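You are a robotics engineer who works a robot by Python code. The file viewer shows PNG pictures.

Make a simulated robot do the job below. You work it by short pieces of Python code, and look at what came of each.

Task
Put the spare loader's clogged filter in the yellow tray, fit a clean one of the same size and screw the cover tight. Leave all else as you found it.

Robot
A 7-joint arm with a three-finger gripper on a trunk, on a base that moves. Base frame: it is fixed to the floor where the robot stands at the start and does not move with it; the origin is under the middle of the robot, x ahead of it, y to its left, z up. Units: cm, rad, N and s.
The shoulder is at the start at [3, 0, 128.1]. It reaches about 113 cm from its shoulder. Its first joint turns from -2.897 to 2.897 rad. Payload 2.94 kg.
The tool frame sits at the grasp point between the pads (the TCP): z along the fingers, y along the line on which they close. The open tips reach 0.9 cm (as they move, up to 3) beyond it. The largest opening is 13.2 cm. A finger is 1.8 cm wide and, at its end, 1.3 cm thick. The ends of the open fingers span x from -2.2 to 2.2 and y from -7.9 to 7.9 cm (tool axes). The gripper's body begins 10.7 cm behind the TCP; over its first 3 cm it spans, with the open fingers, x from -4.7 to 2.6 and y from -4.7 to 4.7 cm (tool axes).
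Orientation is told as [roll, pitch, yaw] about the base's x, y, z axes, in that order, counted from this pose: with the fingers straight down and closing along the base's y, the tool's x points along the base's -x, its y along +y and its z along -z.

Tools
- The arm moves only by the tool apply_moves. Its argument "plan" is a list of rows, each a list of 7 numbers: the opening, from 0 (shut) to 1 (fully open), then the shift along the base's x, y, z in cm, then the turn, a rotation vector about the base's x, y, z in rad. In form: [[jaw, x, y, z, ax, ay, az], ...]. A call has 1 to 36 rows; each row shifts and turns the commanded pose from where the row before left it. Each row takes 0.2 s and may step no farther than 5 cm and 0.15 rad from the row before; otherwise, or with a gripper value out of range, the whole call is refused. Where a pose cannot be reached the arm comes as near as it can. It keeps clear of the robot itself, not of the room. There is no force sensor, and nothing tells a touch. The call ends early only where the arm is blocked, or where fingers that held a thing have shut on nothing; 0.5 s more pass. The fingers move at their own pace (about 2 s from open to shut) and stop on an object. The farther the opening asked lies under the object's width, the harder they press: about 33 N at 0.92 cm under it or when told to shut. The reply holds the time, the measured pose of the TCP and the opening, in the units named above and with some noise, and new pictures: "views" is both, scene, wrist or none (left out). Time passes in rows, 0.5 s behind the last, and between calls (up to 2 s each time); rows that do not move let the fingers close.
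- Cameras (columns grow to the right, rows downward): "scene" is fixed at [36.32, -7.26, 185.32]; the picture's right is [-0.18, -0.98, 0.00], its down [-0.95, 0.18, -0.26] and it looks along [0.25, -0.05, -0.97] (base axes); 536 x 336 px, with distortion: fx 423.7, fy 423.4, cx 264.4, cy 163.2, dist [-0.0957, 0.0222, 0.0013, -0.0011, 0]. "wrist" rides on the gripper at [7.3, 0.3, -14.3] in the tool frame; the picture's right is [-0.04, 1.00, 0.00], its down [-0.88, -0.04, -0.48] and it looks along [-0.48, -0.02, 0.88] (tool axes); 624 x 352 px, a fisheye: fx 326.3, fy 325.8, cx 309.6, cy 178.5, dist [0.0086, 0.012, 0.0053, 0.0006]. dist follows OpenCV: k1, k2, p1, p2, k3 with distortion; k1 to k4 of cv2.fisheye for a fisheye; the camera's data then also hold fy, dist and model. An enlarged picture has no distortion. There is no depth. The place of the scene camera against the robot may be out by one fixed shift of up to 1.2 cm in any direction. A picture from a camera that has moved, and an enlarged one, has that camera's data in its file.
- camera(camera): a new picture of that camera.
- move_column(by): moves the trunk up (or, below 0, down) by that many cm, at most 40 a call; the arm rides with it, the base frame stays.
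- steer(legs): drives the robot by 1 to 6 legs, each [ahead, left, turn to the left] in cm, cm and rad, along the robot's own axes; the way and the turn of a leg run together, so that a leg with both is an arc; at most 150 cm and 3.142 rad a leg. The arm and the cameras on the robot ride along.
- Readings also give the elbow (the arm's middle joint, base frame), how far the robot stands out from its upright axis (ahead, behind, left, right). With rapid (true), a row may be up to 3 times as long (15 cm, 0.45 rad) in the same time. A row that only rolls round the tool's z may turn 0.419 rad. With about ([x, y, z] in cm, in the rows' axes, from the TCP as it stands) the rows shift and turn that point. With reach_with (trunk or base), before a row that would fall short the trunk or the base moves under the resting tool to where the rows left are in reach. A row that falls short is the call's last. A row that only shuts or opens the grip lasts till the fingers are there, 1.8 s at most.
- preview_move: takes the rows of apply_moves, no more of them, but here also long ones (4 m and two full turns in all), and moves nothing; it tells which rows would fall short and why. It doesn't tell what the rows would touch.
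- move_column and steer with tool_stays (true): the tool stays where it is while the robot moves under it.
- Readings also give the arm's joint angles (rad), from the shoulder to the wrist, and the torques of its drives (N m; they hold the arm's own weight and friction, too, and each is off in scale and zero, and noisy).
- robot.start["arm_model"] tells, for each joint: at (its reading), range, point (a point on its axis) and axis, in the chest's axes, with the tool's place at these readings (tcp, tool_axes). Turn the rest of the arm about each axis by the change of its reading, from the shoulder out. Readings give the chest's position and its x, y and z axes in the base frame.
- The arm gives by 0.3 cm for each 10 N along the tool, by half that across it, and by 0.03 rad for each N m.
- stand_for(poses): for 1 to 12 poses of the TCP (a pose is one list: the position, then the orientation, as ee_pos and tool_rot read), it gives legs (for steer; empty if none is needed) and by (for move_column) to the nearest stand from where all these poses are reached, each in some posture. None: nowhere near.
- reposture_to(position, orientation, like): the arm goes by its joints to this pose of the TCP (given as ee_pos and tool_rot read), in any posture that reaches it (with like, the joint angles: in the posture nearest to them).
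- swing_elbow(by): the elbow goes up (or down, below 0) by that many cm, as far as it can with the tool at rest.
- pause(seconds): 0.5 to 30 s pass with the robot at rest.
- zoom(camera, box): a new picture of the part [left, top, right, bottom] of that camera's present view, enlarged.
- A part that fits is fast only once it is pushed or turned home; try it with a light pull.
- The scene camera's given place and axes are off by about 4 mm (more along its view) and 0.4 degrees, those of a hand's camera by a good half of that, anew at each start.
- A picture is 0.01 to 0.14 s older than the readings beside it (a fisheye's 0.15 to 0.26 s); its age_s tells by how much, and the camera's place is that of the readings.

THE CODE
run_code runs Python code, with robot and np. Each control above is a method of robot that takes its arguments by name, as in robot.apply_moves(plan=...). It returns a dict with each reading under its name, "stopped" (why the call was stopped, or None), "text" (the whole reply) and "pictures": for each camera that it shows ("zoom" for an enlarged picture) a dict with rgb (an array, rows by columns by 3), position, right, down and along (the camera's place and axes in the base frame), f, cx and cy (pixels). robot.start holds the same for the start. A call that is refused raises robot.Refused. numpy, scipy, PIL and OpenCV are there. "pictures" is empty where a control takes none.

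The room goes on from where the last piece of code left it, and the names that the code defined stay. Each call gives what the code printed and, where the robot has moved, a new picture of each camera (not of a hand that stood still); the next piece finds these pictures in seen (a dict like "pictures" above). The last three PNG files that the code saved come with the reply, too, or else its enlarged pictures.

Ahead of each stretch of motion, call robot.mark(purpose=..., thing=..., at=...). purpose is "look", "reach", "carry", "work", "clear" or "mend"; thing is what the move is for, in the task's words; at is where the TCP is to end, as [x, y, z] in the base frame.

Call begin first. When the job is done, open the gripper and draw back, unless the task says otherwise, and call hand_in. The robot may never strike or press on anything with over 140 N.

Request:
begin()

```text
The code runs in /workdir/runs/start0.
time_s: 0.0
ee_pos: [24.76, -46.17, 113.56]
tool_rot: [0.003, 0.002, 0.001]
finger_gap: 13.2
joint angles: [1.131, 0.08, 0.531, 1.728, 0.0, 0.803, -1.133]
joint torques: [0.69, -23.95, -13.49, -17.14, 0.22, -0.25, 0.05]
elbow: [10.53, -16.25, 166.39]
trunk travel left (down, up): [-34.5, 19.5]
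robot x, y, heading: [-0.1, 0.51, 0.0]
stands out: [30.8, 27.0, 27.0, 55.0]
chest position: [0.19, -0.39, 127.92]
chest axes: [[1.0, 0.0, -0.002], [0.0, 1.0, 0.0023], [0.002, -0.0023, 1.0]]
at 0 s; pictures: scene, wrist
```

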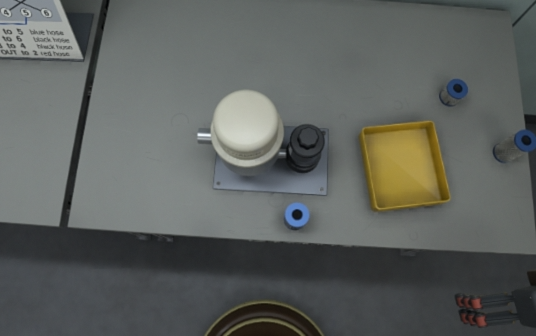

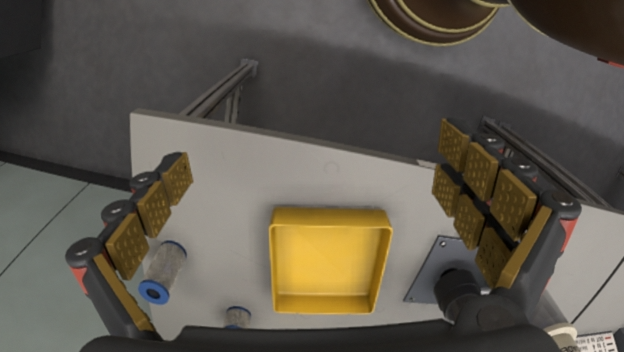

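```python
import json
print({k:(v if k!='pictures' else None) for k,v in robot.start.items()})
for k,p in robot.start['pictures'].items():
    print(k,{a:b for a,b in p.items() if a!='rgb'})
from PIL import Image
def z(cam,box,name):
    r=robot.zoom(camera=cam,box=box)
    p=r['pictures']['zoom']
    Image.fromarray(p['rgb']).save(name)
    print(name,p['rgb'].shape,{a:b for a,b in p.items() if a!='rgb'})
    return p
z1=z('scene',[180,75,360,240],'z1.png')
z2=z('scene',[0,0,110,70],'z2.png')
z3=z('scene',[400,60,536,180],'z3.png')
```

```text
{'stopped': None, 'text': 'time_s: 0.0\nee_pos: [24.76, -46.17, 113.56]\ntool_rot: [0.003, 0.002, 0.001]\nfinger_gap: 13.2\njoint angles: [1.131, 0.08, 0.531, 1.728, 0.0, 0.803, -1.133]\njoint torques: [0.69, -23.95, -13.49, -17.14, 0.22, -0.25, 0.05]\nelbow: [10.53, -16.25, 166.39]\ntrunk travel left (down, up): [-34.5, 19.5]\nrobot x, y, heading: [-0.1, 0.51, 0.0]\nstands out: [30.8, 27.0, 27.0, 55.0]\nchest position: [0.19, -0.39, 127.92]\nchest axes: [[1.0, 0.0, -0.002], [0.0, 1.0, 0.0023], [0.002, -0.0023, 1.0]]', 'time_s': 0.0, 'ee_pos': [24.76, -46.17, 113.56], 'tool_rot': [0.003, 0.002, 0.001], 'finger_gap': 13.2, 'joint angles': [1.131, 0.08, 0.531, 1.728, 0.0, 0.803, -1.133], 'joint torques': [0.69, -23.95, -13.49, -17.14, 0.22, -0.25, 0.05], 'elbow': [10.53, -16.25, 166.39], 'trunk travel left (down, up)': [-34.5, 19.5], 'robot x, y, heading': [-0.1, 0.51, 0.0], 'stands out': [30.8, 27.0, 27.0, 55.0], 'chest position': [0.19, -0.39, 127.92], 'chest axes': [[1.0, 0.0, -0.002], [0.0, 1.0, 0.0023], [0.002, -0.0023, 1.0]], 'pictures': None, 'arm_model': {'at': [1.13167, 0.08029, 0.52971, 1.7277, 0.00035, 0.80215, -1.13202], 'range': [[-2.86234, 2.86234], [-1.46608, 2.05949], [-0.45379, 1.65806], [0.03491, 2.56563], [-2.86234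, 2.86234], [-2.00713, 2.00713], [-3.00197, 3.00197]], 'point': [[2.78, 0.25, -17.69], [2.74, 0.29, 0.11], [3.46, -1.28, 22.41], [10.32, -15.92, 38.4], [15.6, -27.16, 32.26], [24.23, -45.5, 12.84], [24.25, -45.52, 5.84]], 'axis': [[0.002, -0.0023, -1.0], [0.9052, 0.4251, 0.0009], [0.9052, 0.4251, 0.0009], [0.9052, 0.4251, 0.0009], [0.3075, -0.6533, -0.6919], [0.9053, 0.4248, 0.0012], [0.003, -0.0036, -1.0]], 'slides': [False, False, False, False, False, False, False], 'tcp': [24.31, -45.59, -13.96], 'tool_axes': [[-1.0, 0.0, -0.003], [0.0, 1.0, -0.0036], [0.003, -0.0036, -1.0]]}}
scene {'position': array([ 36.32,  -7.26, 185.32]), 'right': array([-0.183 , -0.9831,  0.    ]), 'down': array([-0.95  ,  0.1768, -0.2572]), 'along': array([ 0.2529, -0.0471, -0.9664]), 'f': 423.7, 'cx': 264.4, 'cy': 163.2, 'fy': 423.4, 'dist': array([-0.0957,  0.0222,  0.0013, -0.0011,  0.    ]), 'model': 'radial', 'age_s': 0.048}
wrist {'position': array([ 17.48, -45.91, 128.03]), 'right': array([4.320e-02, 9.991e-01, 7.000e-04]), 'down': array([ 0.8793, -0.0384,  0.4747]), 'along': array([ 0.4743, -0.0199, -0.8801]), 'f': 326.3, 'cx': 309.6, 'cy': 178.5, 'fy': 325.8, 'dist': array([0.0086, 0.012 , 0.0053, 0.0006]), 'model': 'fisheye', 'age_s': 0.182}
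z1.png (332, 536, 3) {'position': array([ 36.32,  -7.26, 185.32]), 'right': array([-0.183 , -0.9831,  0.    ]), 'down': array([-0.95  ,  0.1768, -0.2572]), 'along': array([ 0.2529, -0.0471, -0.9664]), 'f': 843.6, 'cx': 256.4, 'cy': 177.4, 'age_s': 0.048}
z2.png (332, 536, 3) {'position': array([ 36.32,  -7.26, 185.32]), 'right': array([-0.183 , -0.9831,  0.    ]), 'down': array([-0.95  ,  0.1768, -0.2572]), 'along': array([ 0.2529, -0.0471, -0.9664]), 'f': 1825.3, 'cx': 1203.8, 'cy': 740.6, 'age_s': 0.048}
z3.png (332, 536, 3) {'position': array([ 36.32,  -7.26, 185.32]), 'right': array([-0.183 , -0.9831,  0.    ]), 'down': array([-0.95  ,  0.1768, -0.2572]), 'along': array([ 0.2529, -0.0471, -0.9664]), 'f': 1117.5, 'cx': -245.9, 'cy': 286.1, 'age_s': 0.048}
at 0 s; pictures: z1.png, z2.png, z3.png
```

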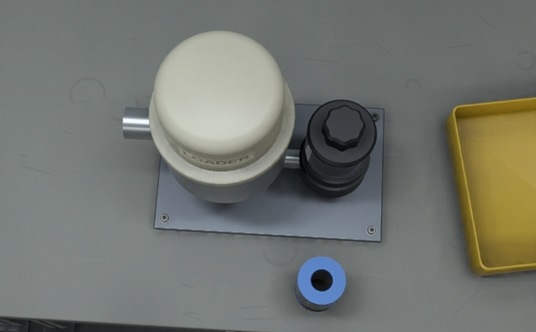

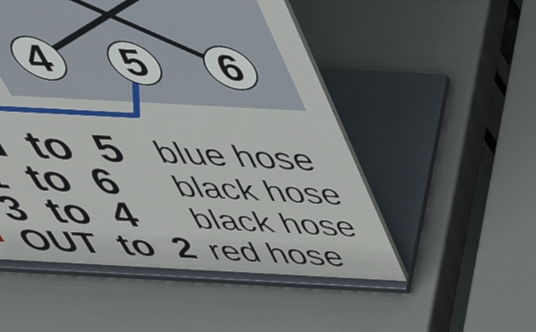

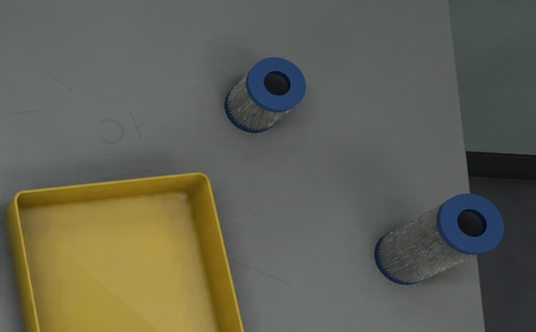

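```python
za=z('scene',[262,115,352,181],'z1.png')
zb=z('scene',[252,188,342,244],'z2.png')
zc=z('scene',[410,65,500,121],'z3.png')
```

```text
z1.png (332, 536, 3) {'position': array([ 36.32,  -7.26, 185.32]), 'right': array([-0.183 , -0.9831,  0.    ]), 'down': array([-0.95  ,  0.1768, -0.2572]), 'along': array([ 0.2529, -0.0471, -0.9664]), 'f': 2116.2, 'cx': 53.7, 'cy': 242.3, 'age_s': 0.048}
z2.png (332, 536, 3) {'position': array([ 36.32,  -7.26, 185.32]), 'right': array([-0.183 , -0.9831,  0.    ]), 'down': array([-0.95  ,  0.1768, -0.2572]), 'along': array([ 0.2529, -0.0471, -0.9664]), 'f': 2485.9, 'cx': 75.1, 'cy': -145.6, 'age_s': 0.048}
z3.png (332, 536, 3) {'position': array([ 36.32,  -7.26, 185.32]), 'right': array([-0.183 , -0.9831,  0.    ]), 'down': array([-0.95  ,  0.1768, -0.2572]), 'along': array([ 0.2529, -0.0471, -0.9664]), 'f': 2342.1, 'cx': -816.1, 'cy': 566.7, 'age_s': 0.048}
at 0 s; pictures: z1.png, z2.png, z3.png
```

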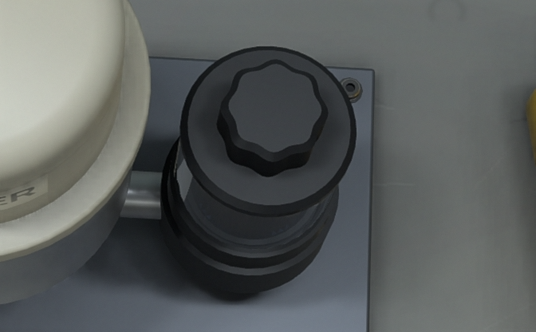

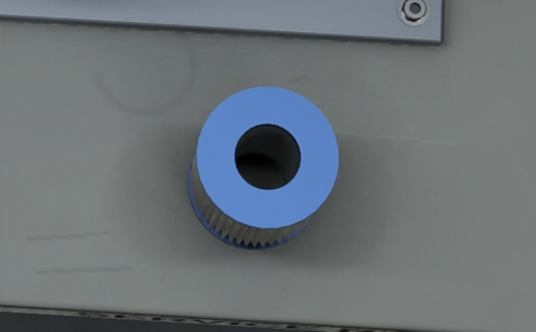

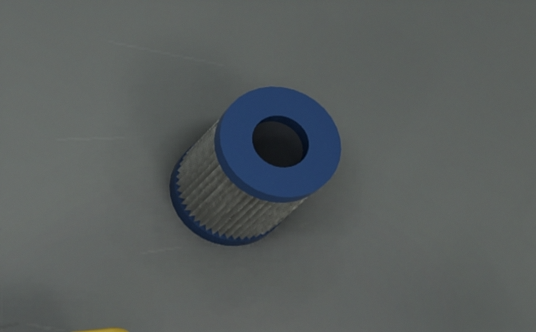

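```python
zd=z('scene',[446,118,536,174],'z1.png')
ze=z('wrist',[110,220,270,340],'z2.png')
zf=z('wrist',[390,220,600,352],'z3.png')
```

```text
z1.png (332, 536, 3) {'position': array([ 36.32,  -7.26, 185.32]), 'right': array([-0.183 , -0.9831,  0.    ]), 'down': array([-0.95  ,  0.1768, -0.2572]), 'along': array([ 0.2529, -0.0471, -0.9664]), 'f': 2308.5, 'cx': -1008.6, 'cy': 265.1, 'age_s': 0.048}
z2.png (624, 624, 3) {'position': array([ 17.48, -45.91, 128.03]), 'right': array([4.320e-02, 9.991e-01, 7.000e-04]), 'down': array([ 0.8793, -0.0384,  0.4747]), 'along': array([ 0.4743, -0.0199, -0.8801]), 'f': 968.6, 'cx': 742.4, 'cy': -51.5, 'age_s': 0.182}
z3.png (624, 624, 3) {'position': array([ 17.48, -45.91, 128.03]), 'right': array([4.320e-02, 9.991e-01, 7.000e-04]), 'down': array([ 0.8793, -0.0384,  0.4747]), 'along': array([ 0.4743, -0.0199, -0.8801]), 'f': 561.3, 'cx': -142.1, 'cy': 46.1, 'age_s': 0.182}
at 0 s; pictures: z1.png, z2.png, z3.png
```

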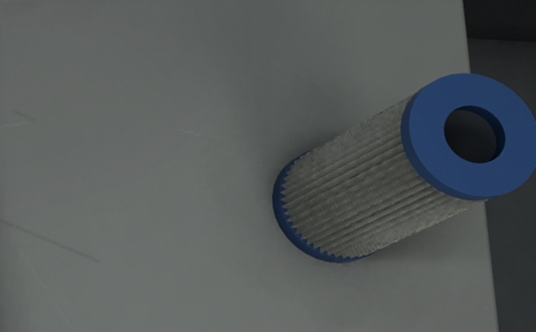

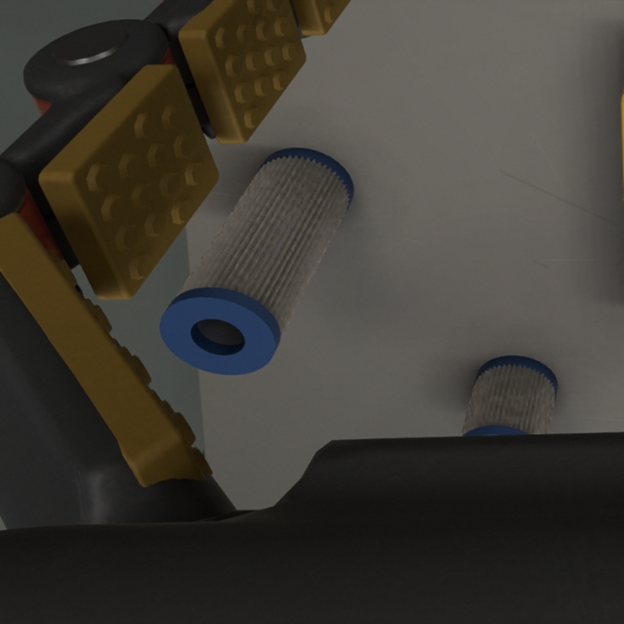

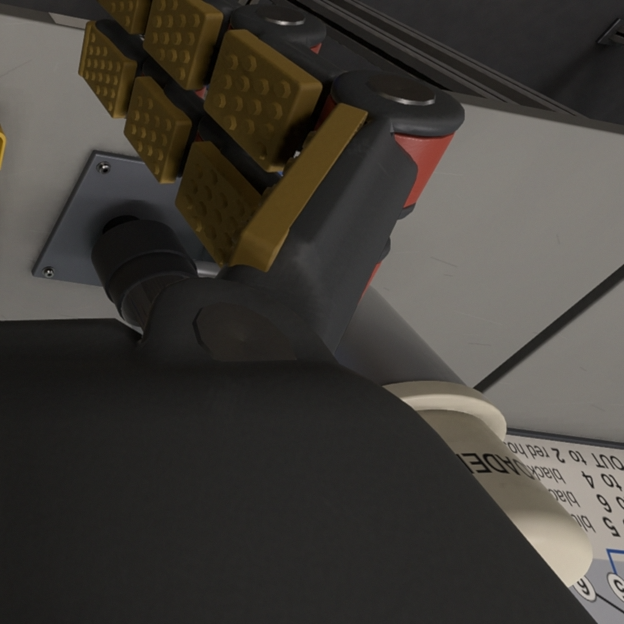

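```python
import cv2
from scipy.spatial.transform import Rotation as Rot
from scipy.optimize import least_squares
def Rm(p): return np.stack([p['right'],p['down'],p['along']],1)
def K(p): return np.array([[p['f'],0,p['cx']],[0,p.get('fy',p['f']),p['cy']],[0,0,1.]])
def ray(p,uv):
    uv=np.array(uv,float).reshape(-1,1,2)
    m=p.get('model')
    if m=='fisheye': n=cv2.fisheye.undistortPoints(uv,K(p),np.array(p['dist'],float))
    elif m=='radial': n=cv2.undistortPoints(uv,K(p),np.array(p['dist'],float))
    else: n=(uv-[p['cx'],p['cy']])/[p['f'],p.get('fy',p['f'])]
    n=n.reshape(-1,2)
    d=np.c_[n,np.ones(len(n))]@Rm(p).T
    d/=np.linalg.norm(d,axis=1)[:,None]
    return d if len(d)>1 else d[0]
def proj(p,X):
    X=np.array(X,float).reshape(-1,3)
    c=(X-p['position'])@Rm(p)
    m=p.get('model')
    if m=='fisheye': u,_=cv2.fisheye.projectPoints(c.reshape(-1,1,3),np.zeros(3),np.zeros(3),K(p),np.array(p['dist'],float))
    elif m=='radial': u,_=cv2.projectPoints(c.reshape(-1,1,3),np.zeros(3),np.zeros(3),K(p),np.array(p['dist'],float))
    else: u=c[:,:2]/c[:,2:]*[p['f'],p.get('fy',p['f'])]+[p['cx'],p['cy']]
    u=u.reshape(-1,2)
    return u if len(u)>1 else u[0]
def onz(p,uv,zz):
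    d=ray(p,uv); o=p['position']
    t=(zz-o[2])/d[...,2]
    return o+d*(t[...,None] if d.ndim>1 else t)
def tri(obs):
    A=np.zeros((3,3));b=np.zeros(3)
    for p,uv in obs:
        d=ray(p,uv);M=np.eye(3)-np.outer(d,d);A+=M;b+=M@p['position']
    X=np.linalg.solve(A,b)
    return X,[np.linalg.norm(np.cross(X-p['position'],ray(p,uv))).round(2) for p,uv in obs]
np.set_printoptions(precision=2,suppress=True)
S0=robot.start['pictures']['scene'];W0=robot.start['pictures']['wrist']
def z(cam,box,name=None):
    r=robot.zoom(camera=cam,box=[int(b) for b in box])
    p=r['pictures']['zoom']
    if name: Image.fromarray(p['rgb']).save(name)
    return p
zt=z('scene',[335,110,475,222],'z1.png')
zw=z('wrist',[260,190,400,330],'z2.png')
zw2=z('wrist',[390,220,490,320],'z3.png')
print(tri([(zd,(474,134)),(ze,(218,336))]))
```

```text
(array([ 54.  , -71.87,  96.48]), [np.float64(0.28), np.float64(0.28)])
at 0 s; pictures: z1.png, z2.png, z3.png
```

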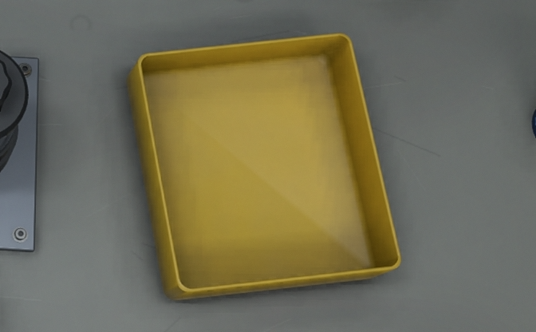

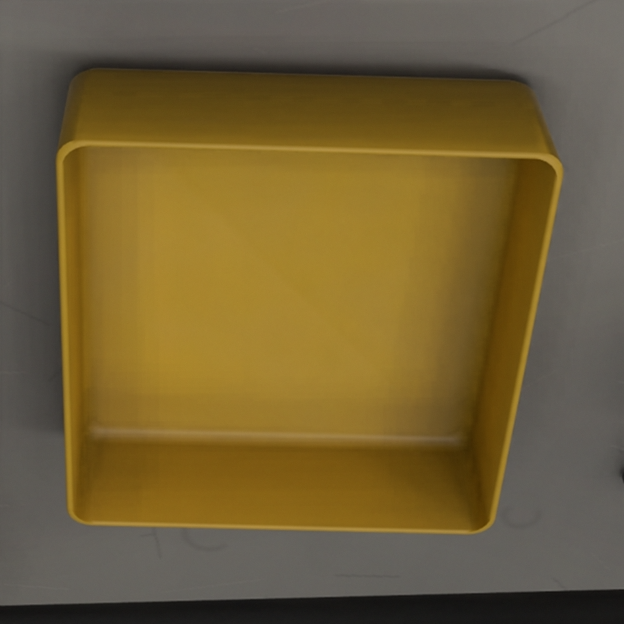

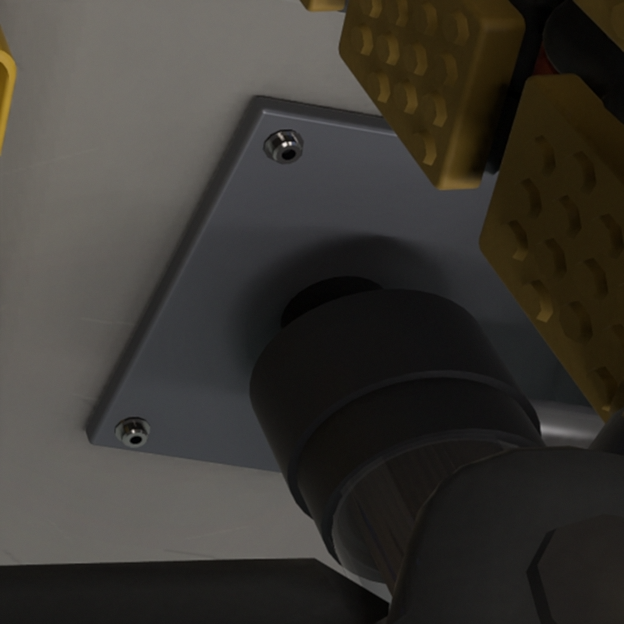

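```python
print('screw near',tri([(zt,(20,234)),(zw2,(288,154))]))
print('screw far',tri([(zt,(26,69)),(zw2,(136,439))]))
print('tray near-left',tri([(zt,(182,289)),(zw,(556,160))]))
print('tray near-right',tri([(zt,(398,266)),(zw,(63,148))]))
print('tray far-left',tri([(zt,(141,56)),(zw,(490,527))]))
print('tray far-right',tri([(zt,(347,36)),(zw,(74,520))]))
print('tray near-left bottom',tri([(zt,(170,298)),(zw,(527,85))]))
print('plate corner',tri([(zt,(33,250)),(zw2,(253,97))]))
zc2=z('scene',[490,225,536,275],'z1.png')
zw3=z('wrist',[110,85,190,165],'z2.png')
```

```text
screw near (array([ 53.25, -24.31,  87.57]), [np.float64(0.18), np.float64(0.18)])
screw far (array([ 66.93, -27.87,  87.78]), [np.float64(0.2), np.float64(0.2)])
tray near-left (array([ 46.09, -35.13,  90.99]), [np.float64(0.16), np.float64(0.16)])
tray near-right (array([ 44.77, -52.33,  90.96]), [np.float64(0.28), np.float64(0.28)])
tray far-left (array([ 65.15, -36.51,  91.21]), [np.float64(0.07), np.float64(0.07)])
tray far-right (array([ 63.82, -53.76,  91.17]), [np.float64(0.27), np.float64(0.27)])
tray near-left bottom (array([ 45.98, -35.26,  86.51]), [np.float64(0.11), np.float64(0.11)])
plate corner (array([ 51.93, -25.25,  86.21]), [np.float64(0.11), np.float64(0.11)])
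at 0 s; pictures: z1.png, z2.png
```

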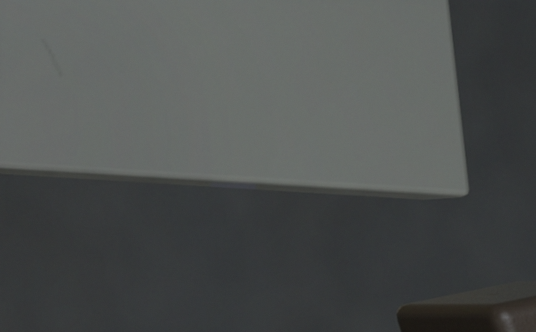

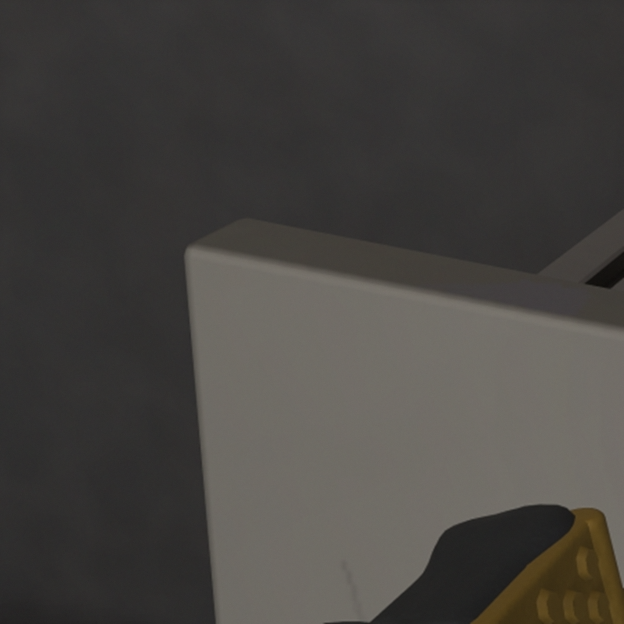

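```python
print('table corner',tri([(zc2,(467,191)),(zw3,(187,251))]))
ZT=86.3
def circ(c,r,n=72):
    a=np.linspace(0,2*np.pi,n,endpoint=False)
    return np.array(c)+np.c_[r*np.cos(a),r*np.sin(a),0*a]
def fitc(p,pts,zz):
    P=onz(p,pts,zz)[:,:2]
    A=np.c_[2*P,np.ones(len(P))];s=np.linalg.lstsq(A,(P**2).sum(1),rcond=None)[0]
    c=s[:2];r=np.sqrt(s[2]+c@c)
    return np.r_[c,zz],round(r,3),np.abs(np.linalg.norm(P-c,axis=1)-r).max().round(2)
def ov(p,circs,name,sc=2,gain=1.0,pts=[]):
    im=np.clip(255*(p['rgb']/255.)**(1/gain),0,255).astype(np.uint8)
    im=cv2.resize(im,None,fx=sc,fy=sc,interpolation=cv2.INTER_CUBIC)
    for c,r in circs:
        for u in proj(p,circ(c,r)):
            if np.abs(u).max()<5000: cv2.circle(im,(int(round((u[0]+.5)*sc-.5)),int(round((u[1]+.5)*sc-.5))),1,(255,0,0),-1)
    for q in pts:
        u=proj(p,q); cv2.circle(im,(int(round((u[0]+.5)*sc-.5)),int(round((u[1]+.5)*sc-.5))),3,(0,255,0),-1)
    Image.fromarray(im).save(name)
print('D top',fitc(zd,[(410,120),(463,73),(485,198),(425,165),(510,88)],96.48))
print('D bot',fitc(zd,[(272,200),(290,160),(300,250),(340,263)],ZT))
print('C bot',fitc(zc,[(169,188),(185,155),(190,229),(232,246),(262,238)],ZT))
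for zz in (92,93,94,95): print('C top',fitc(zc,[(219,135),(275,86),(341,148),(285,196)],zz))
print('B bot',fitc(zb,[(187,185),(210,233),(253,250),(295,236)],ZT))
for zz in (92,93,94,95,96): print('B top',fitc(zb,[(197,157),(268,86),(339,157),(268,228)],zz))
ov(za,[],'z1.png',2,1.8)
ov(zw2,[],'z2.png',2,1.8)
```

```text
table corner (array([ 28.35, -72.95,  85.28]), [np.float64(0.18), np.float64(0.18)])
D top (array([ 53.94, -71.61,  96.48]), np.float64(2.642), np.float64(0.03))
D bot (array([ 53.96, -71.46,  86.3 ]), np.float64(2.643), np.float64(0.01))
C bot (array([ 70.85, -62.13,  86.3 ]), np.float64(2.566), np.float64(0.04))
C top (array([ 70.83, -61.99,  92.  ]), np.float64(2.609), np.float64(0.02))
C top (array([ 70.46, -61.4 ,  93.  ]), np.float64(2.581), np.float64(0.02))
C top (array([ 70.09, -60.82,  94.  ]), np.float64(2.553), np.float64(0.02))
C top (array([ 69.72, -60.23,  95.  ]), np.float64(2.525), np.float64(0.02))
B bot (array([ 47.62, -16.58,  86.3 ]), np.float64(2.642), np.float64(0.0))
B top (array([ 47.85, -16.79,  92.  ]), np.float64(2.675), np.float64(0.0))
B top (array([ 47.73, -16.69,  93.  ]), np.float64(2.646), np.float64(0.0))
B top (array([ 47.6 , -16.59,  94.  ]), np.float64(2.618), np.float64(0.0))
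B top (array([ 47.48, -16.49,  95.  ]), np.float64(2.589), np.float64(0.0))
B top (array([ 47.36, -16.38,  96.  ]), np.float64(2.56), np.float64(0.0))
at 0 s; pictures: z1.png, z2.png
```

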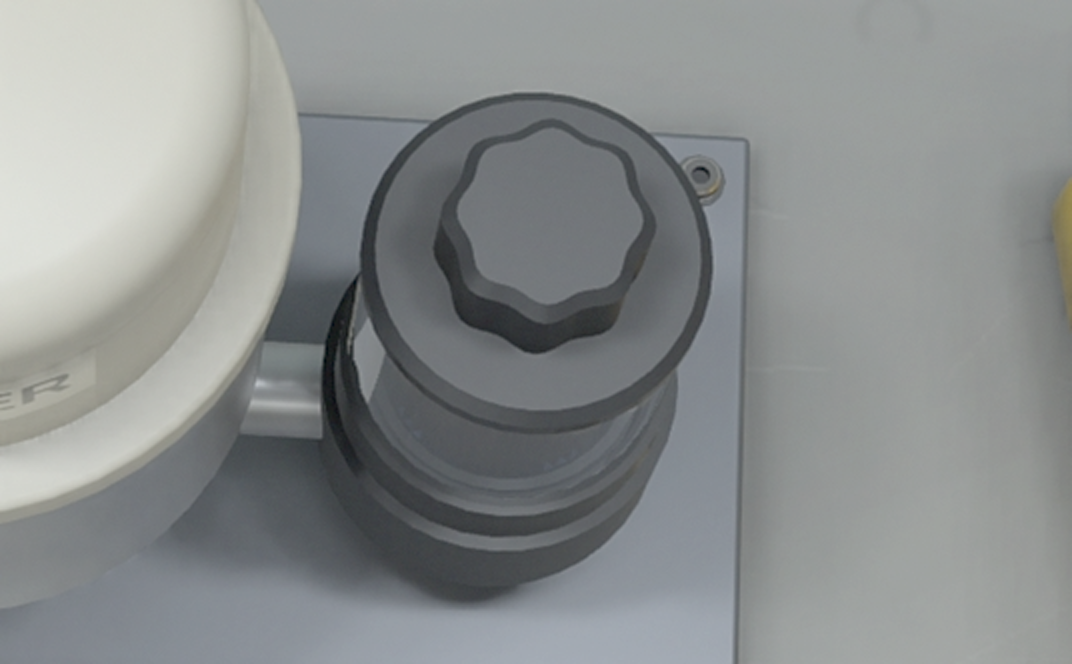

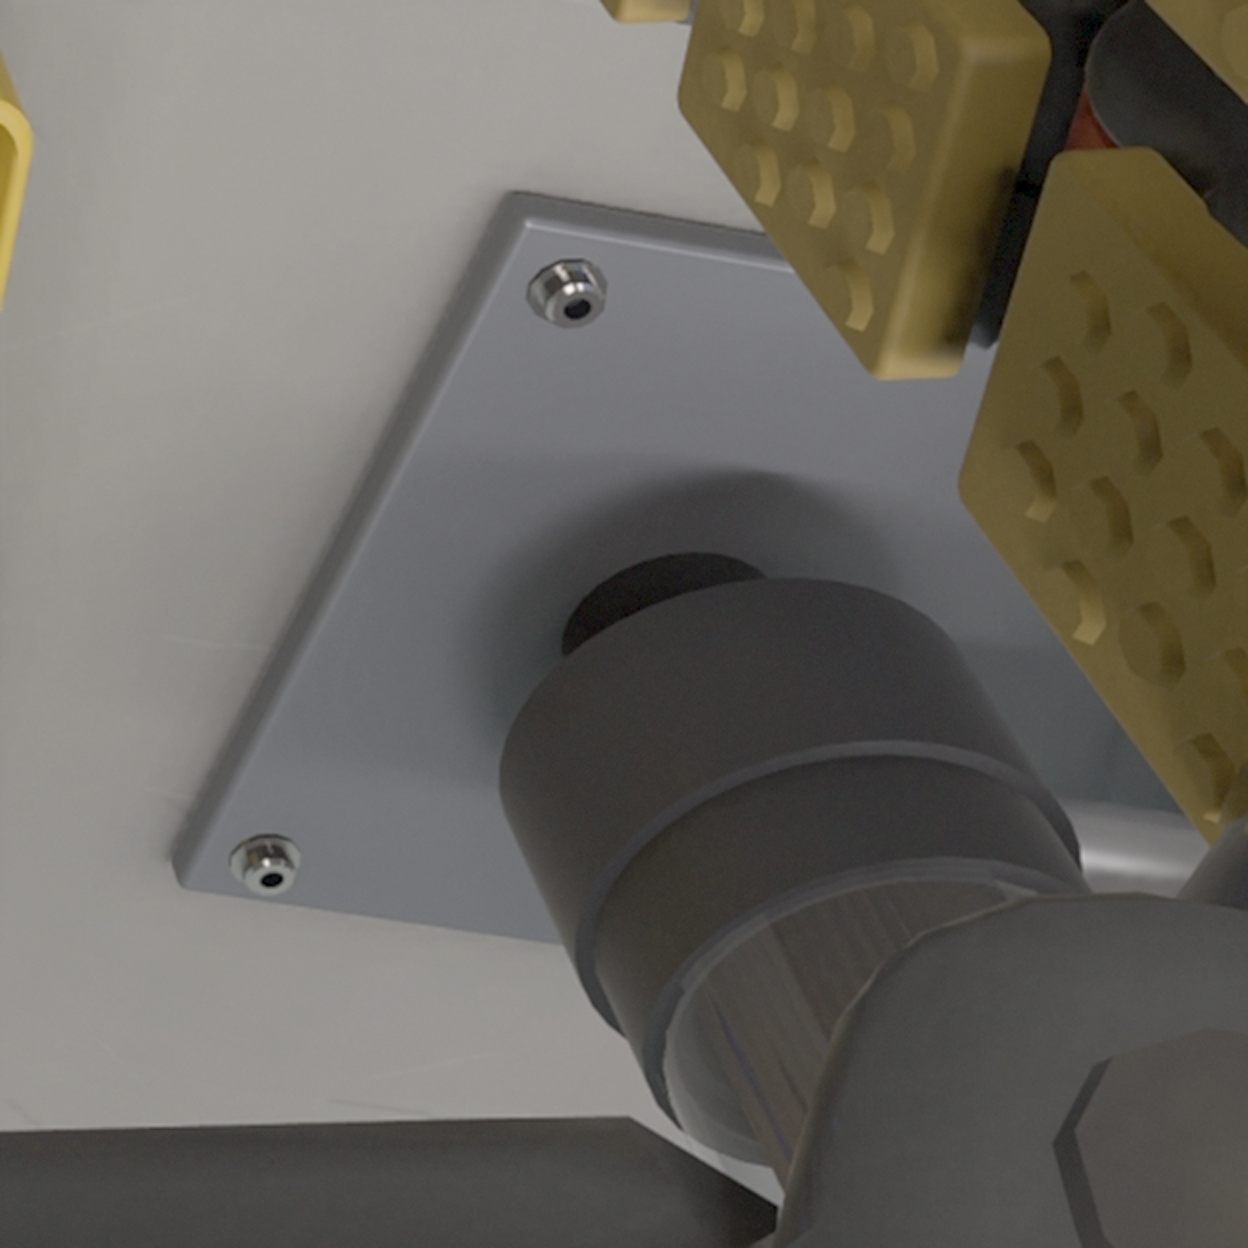

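```python
def h(pts,sc=2): return (np.array(pts,float)+.5)/sc-.5
obs=[('b0',zw2,h([(502,760),(540,678),(620,626),(700,594),(790,578),(880,591),(940,628)])),
('b1',zw2,h([(578,960),(600,890),(650,830),(720,783),(800,752),(880,740),(960,753),(1020,785)])),
('r1',zw2,h([(645,1060),(660,1000),(700,950),(760,905),(840,870),(920,858),(1000,865)])),
('s0',zw2,h([(562,640),(590,595),(640,562),(695,552),(750,566)])),
('b1',za,h([(322,380),(338,450),(380,505),(440,541),(500,551),(570,538),(630,495),(668,440),(677,390)])),
('b0',za,h([(400,565),(480,586),(550,575),(610,530)])),
('s0',za,h([(425,588),(470,602),(515,590)]))]
def res(v):
    x,y,zb0,zb1,zr1,rb,rr,rs=v
    D={'b0':(zb0,rb),'b1':(zb1,rb),'r1':(zr1,rr),'s0':(87.0,rs)}
    return np.concatenate([np.linalg.norm(onz(p,u,D[k][0])[:,:2]-[x,y],axis=1)-D[k][1] for k,p,u in obs])
s=least_squares(res,[60,-20,90,94,97,4,3.8,2]);print(s.x,np.abs(s.fun).max())
for zz in (102,103,104,105,106,107): print('disk',fitc(za,h([(360,260),(535,93),(713,260),(535,428),(410,140),(660,140)]),zz))
for zz in (105,106,107,108,109): print('knob',fitc(za,h([(455,215),(550,126),(645,221),(548,305)]),zz))
for zz in (110,115,120,125): print('loader top',fitc(z1,[(154,95),(218,30),(284,90)],zz), 'flange',fitc(z1,[(149,115),(222,186),(295,115)],zz-6))
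print('plate', onz(z1,[(164,217),(371,230),(375,117)],87.5))
```

```text
[ 61.33 -20.95  89.96  93.47  95.66   4.08   4.11   2.5 ] 1.308605699469485
disk (array([ 61.27, -20.93, 102.  ]), np.float64(3.65), np.float64(0.03))
disk (array([ 60.97, -20.76, 103.  ]), np.float64(3.606), np.float64(0.03))
disk (array([ 60.67, -20.6 , 104.  ]), np.float64(3.562), np.float64(0.03))
disk (array([ 60.37, -20.44, 105.  ]), np.float64(3.518), np.float64(0.03))
disk (array([ 60.07, -20.27, 106.  ]), np.float64(3.474), np.float64(0.03))
disk (array([ 59.77, -20.11, 107.  ]), np.float64(3.431), np.float64(0.03))
knob (array([ 61.21, -20.88, 105.  ]), np.float64(1.891), np.float64(0.01))
knob (array([ 60.9 , -20.71, 106.  ]), np.float64(1.867), np.float64(0.01))
knob (array([ 60.59, -20.54, 107.  ]), np.float64(1.844), np.float64(0.01))
knob (array([ 60.28, -20.37, 108.  ]), np.float64(1.82), np.float64(0.01))
knob (array([ 59.97, -20.2 , 109.  ]), np.float64(1.796), np.float64(0.01))
loader top (array([ 65.14,  -9.01, 110.  ]), np.float64(6.178), np.float64(0.0)) flange (array([ 64.67,  -8.98, 104.  ]), np.float64(7.428), np.float64(0.0))
loader top (array([ 63.23,  -8.89, 115.  ]), np.float64(5.768), np.float64(0.0)) flange (array([ 62.93,  -8.87, 109.  ]), np.float64(6.971), np.float64(0.0))
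loader top (array([ 61.31,  -8.78, 120.  ]), np.float64(5.358), np.float64(0.0)) flange (array([ 61.19,  -8.77, 114.  ]), np.float64(6.514), np.float64(0.0))
loader top (array([ 59.4 ,  -8.66, 125.  ]), np.float64(4.948), np.float64(0.0)) flange (array([ 59.44,  -8.66, 119.  ]), np.float64(6.058), np.float64(0.0))
plate [[ 59.15  -0.37  87.5 ]
 [ 53.13 -24.15  87.5 ]
 [ 66.78 -27.69  87.5 ]]
at 0 s; pictures: none, as the robot has not moved
```

```python
print(s.fun)
obs=obs[:-1]
s=least_squares(res,[60,-20,90,94,97,4,3.8,2]);print(s.x,s.fun)
x,y,zb0,zb1,zr1,rb,rr,rs=s.x
cs=[((x,y,zb0),rb),((x,y,zb1),rb),((x,y,zr1),rr),((x,y,87),rs)]
ov(za,cs,'z1.png',2,1.8);ov(zw2,cs,'z2.png',2,1.8)
zf2=z('wrist',[500,270,624,352],'z3.png')
```

```text
[ 0.28  0.3   0.02 -0.09 -0.12 -0.22 -0.32  0.29  0.15  0.1   0.06  0.03
 -0.04 -0.26 -0.47  0.03  0.09  0.1   0.11  0.08 -0.09 -0.33 -0.32 -0.62
 -0.79 -0.93 -0.96 -0.03  0.05  0.09  0.12  0.09  0.06 -0.04 -0.02 -0.07
  0.12  0.06  0.02 -0.13  1.2   1.31  1.11]
[ 61.57 -21.06  89.95  93.46  95.31   4.22   3.81   1.88] [ 0.01  0.15 -0.03 -0.06 -0.03 -0.1  -0.22 -0.02 -0.05 -0.02  0.03  0.07
  0.05 -0.15 -0.36  0.04  0.02  0.    0.03  0.06 -0.02 -0.14  0.15  0.
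 -0.02 -0.06 -0.08 -0.1   0.08  0.18  0.24  0.21  0.14 -0.04 -0.11 -0.25
  0.22  0.18  0.1  -0.13]
at 0 s; pictures: z1.png, z2.png, z3.png
```

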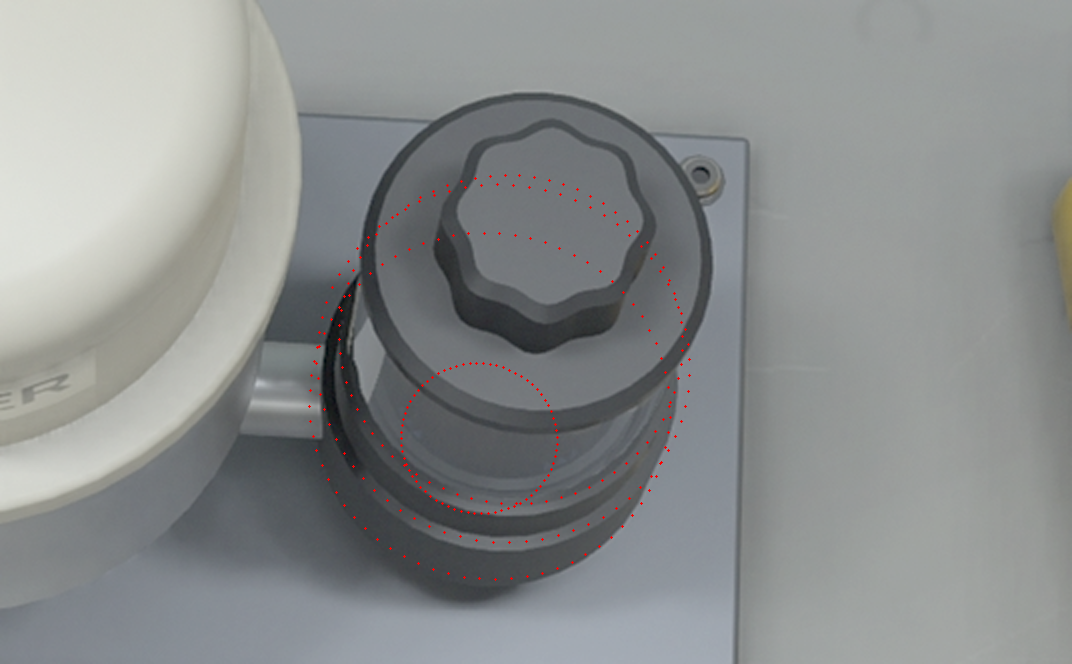

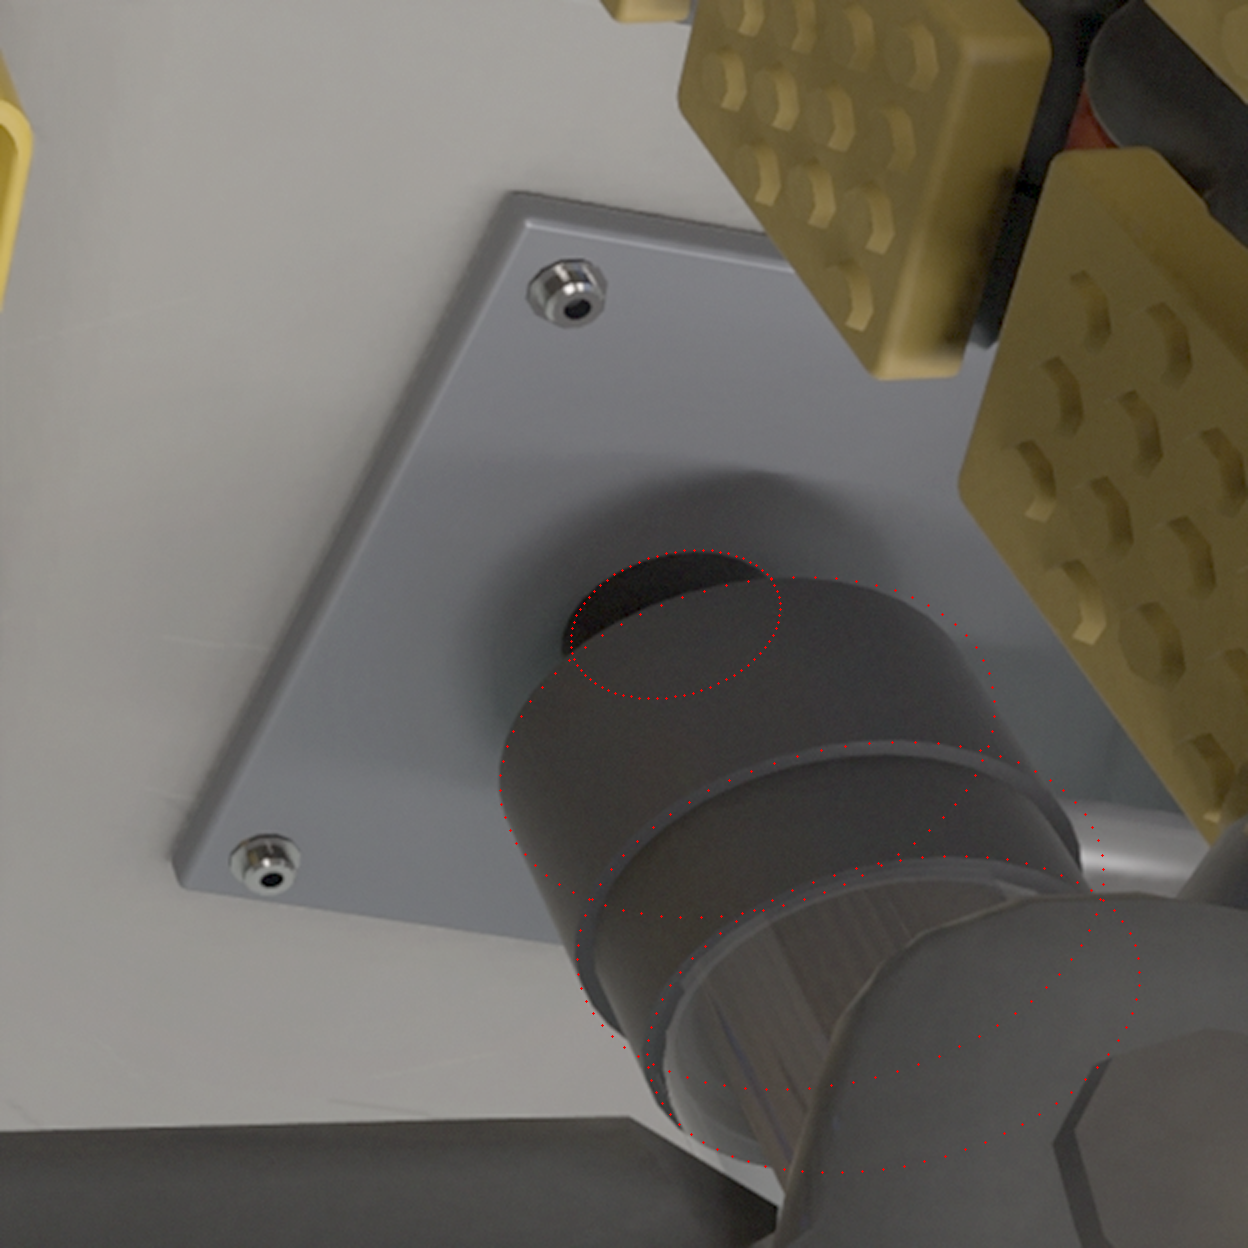

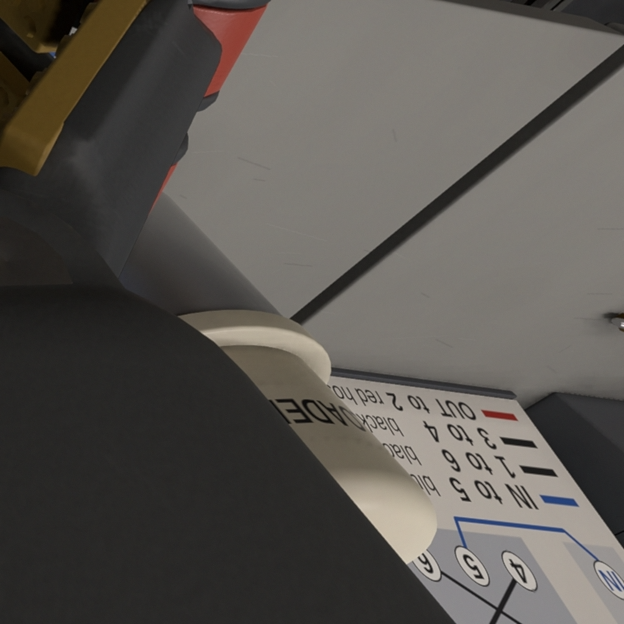

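```python
zg=z('scene',[440,270,536,336]);ov(zg,[],'z1.png',2,1.8,pts=[robot.start['ee_pos']])
L=(64.2,-8.95)
ov(zf2,[((*L,105.3),7.3),((*L,112.5),6.0),((*L,114),4.5)],'z2.png',2,1.2)
zl=z('scene',[190,80,300,180]);ov(zl,[((*L,105.3),7.3),((*L,112.5),6.0),((*L,114),4.5)],'z3.png',2,0.8)
```

```text
at 0 s; pictures: z1.png, z2.png, z3.png
```

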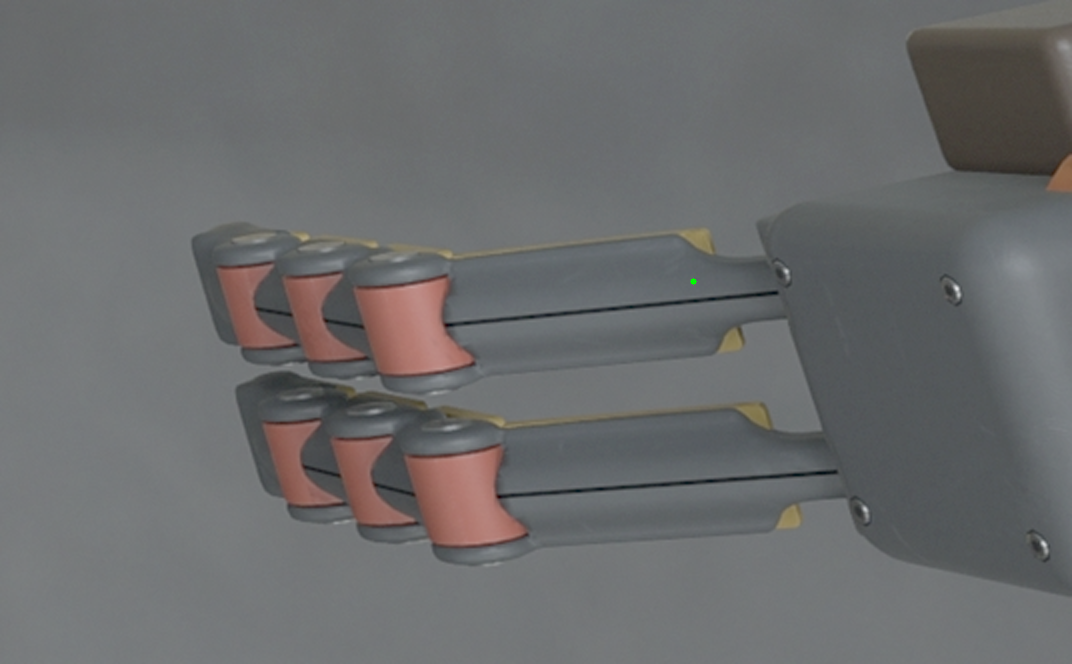

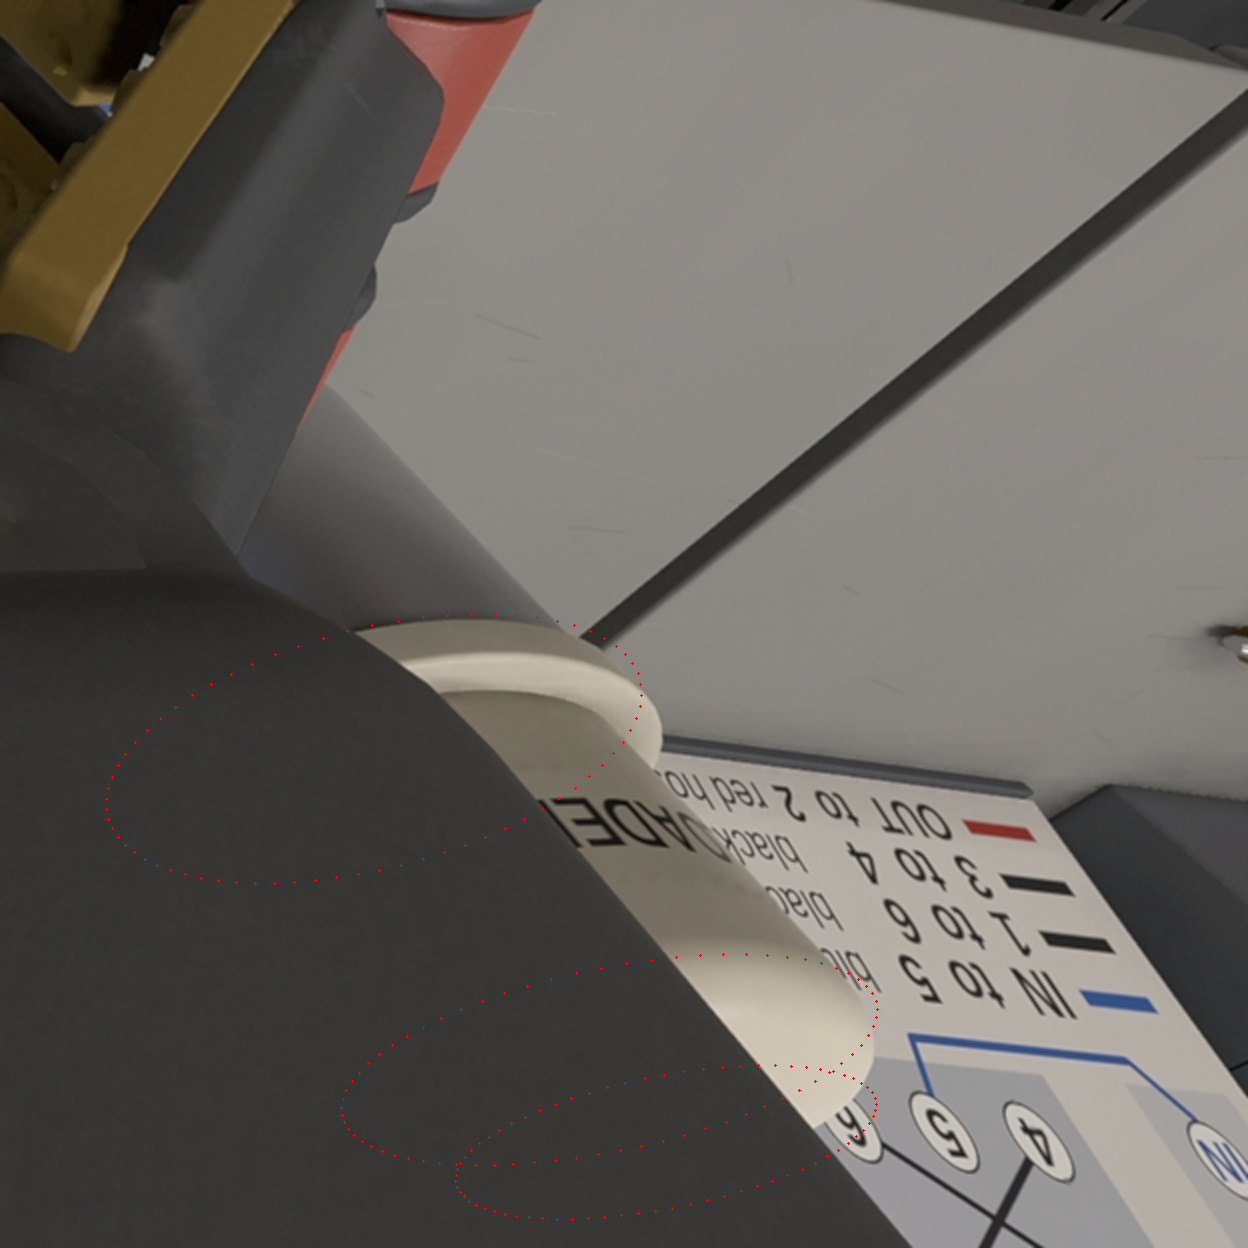

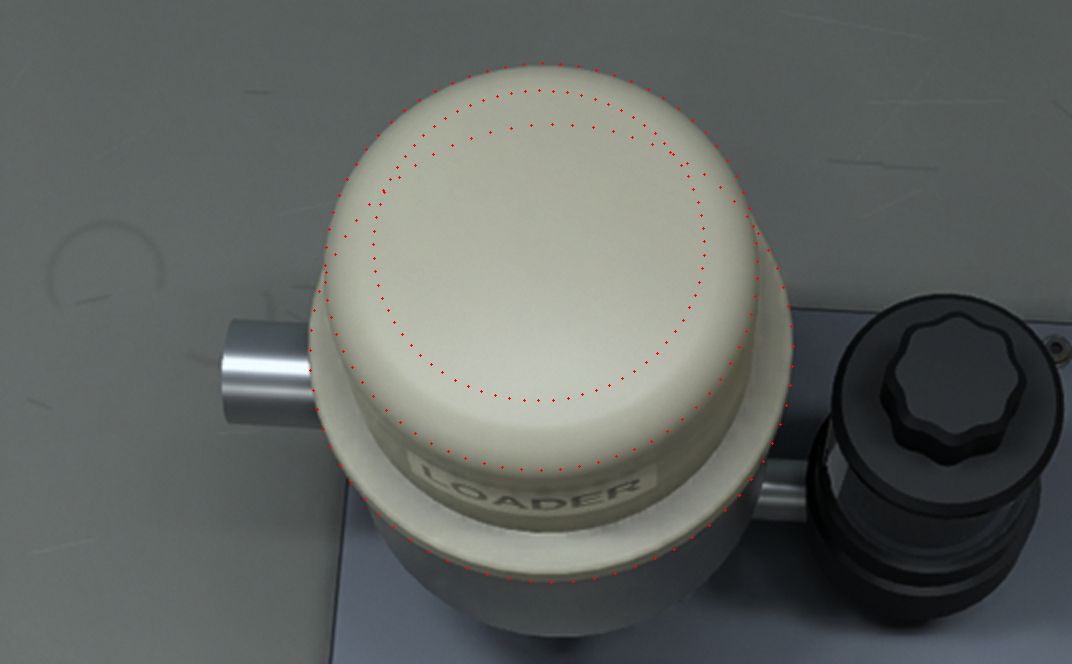

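```python
R0=np.diag([-1.,1,-1])
def Rt(rpy): return Rot.from_euler('xyz',rpy).as_matrix()@R0
def intool(p,st):
    R=Rt(st['tool_rot']);q=dict(p)
    q['position']=R.T@(p['position']-np.array(st['ee_pos']))
    for k in('right','down','along'): q[k]=R.T@p[k]
    return q
st=robot.start
Wt=intool(W0,st);print({k:Wt[k] for k in('position','right','down','along')})
fa=z('wrist',[420,100,600,290]);fb=z('wrist',[55,135,215,300])
ov(fa,[],'z1.png',2,1.6);ov(fb,[],'z2.png',2,1.6)
```

```text
{'position': array([  7.31,   0.31, -14.45]), 'right': array([-0.04,  1.  ,  0.  ]), 'down': array([-0.88, -0.04, -0.48]), 'along': array([-0.48, -0.02,  0.88])}
at 0 s; pictures: z1.png, z2.png
```

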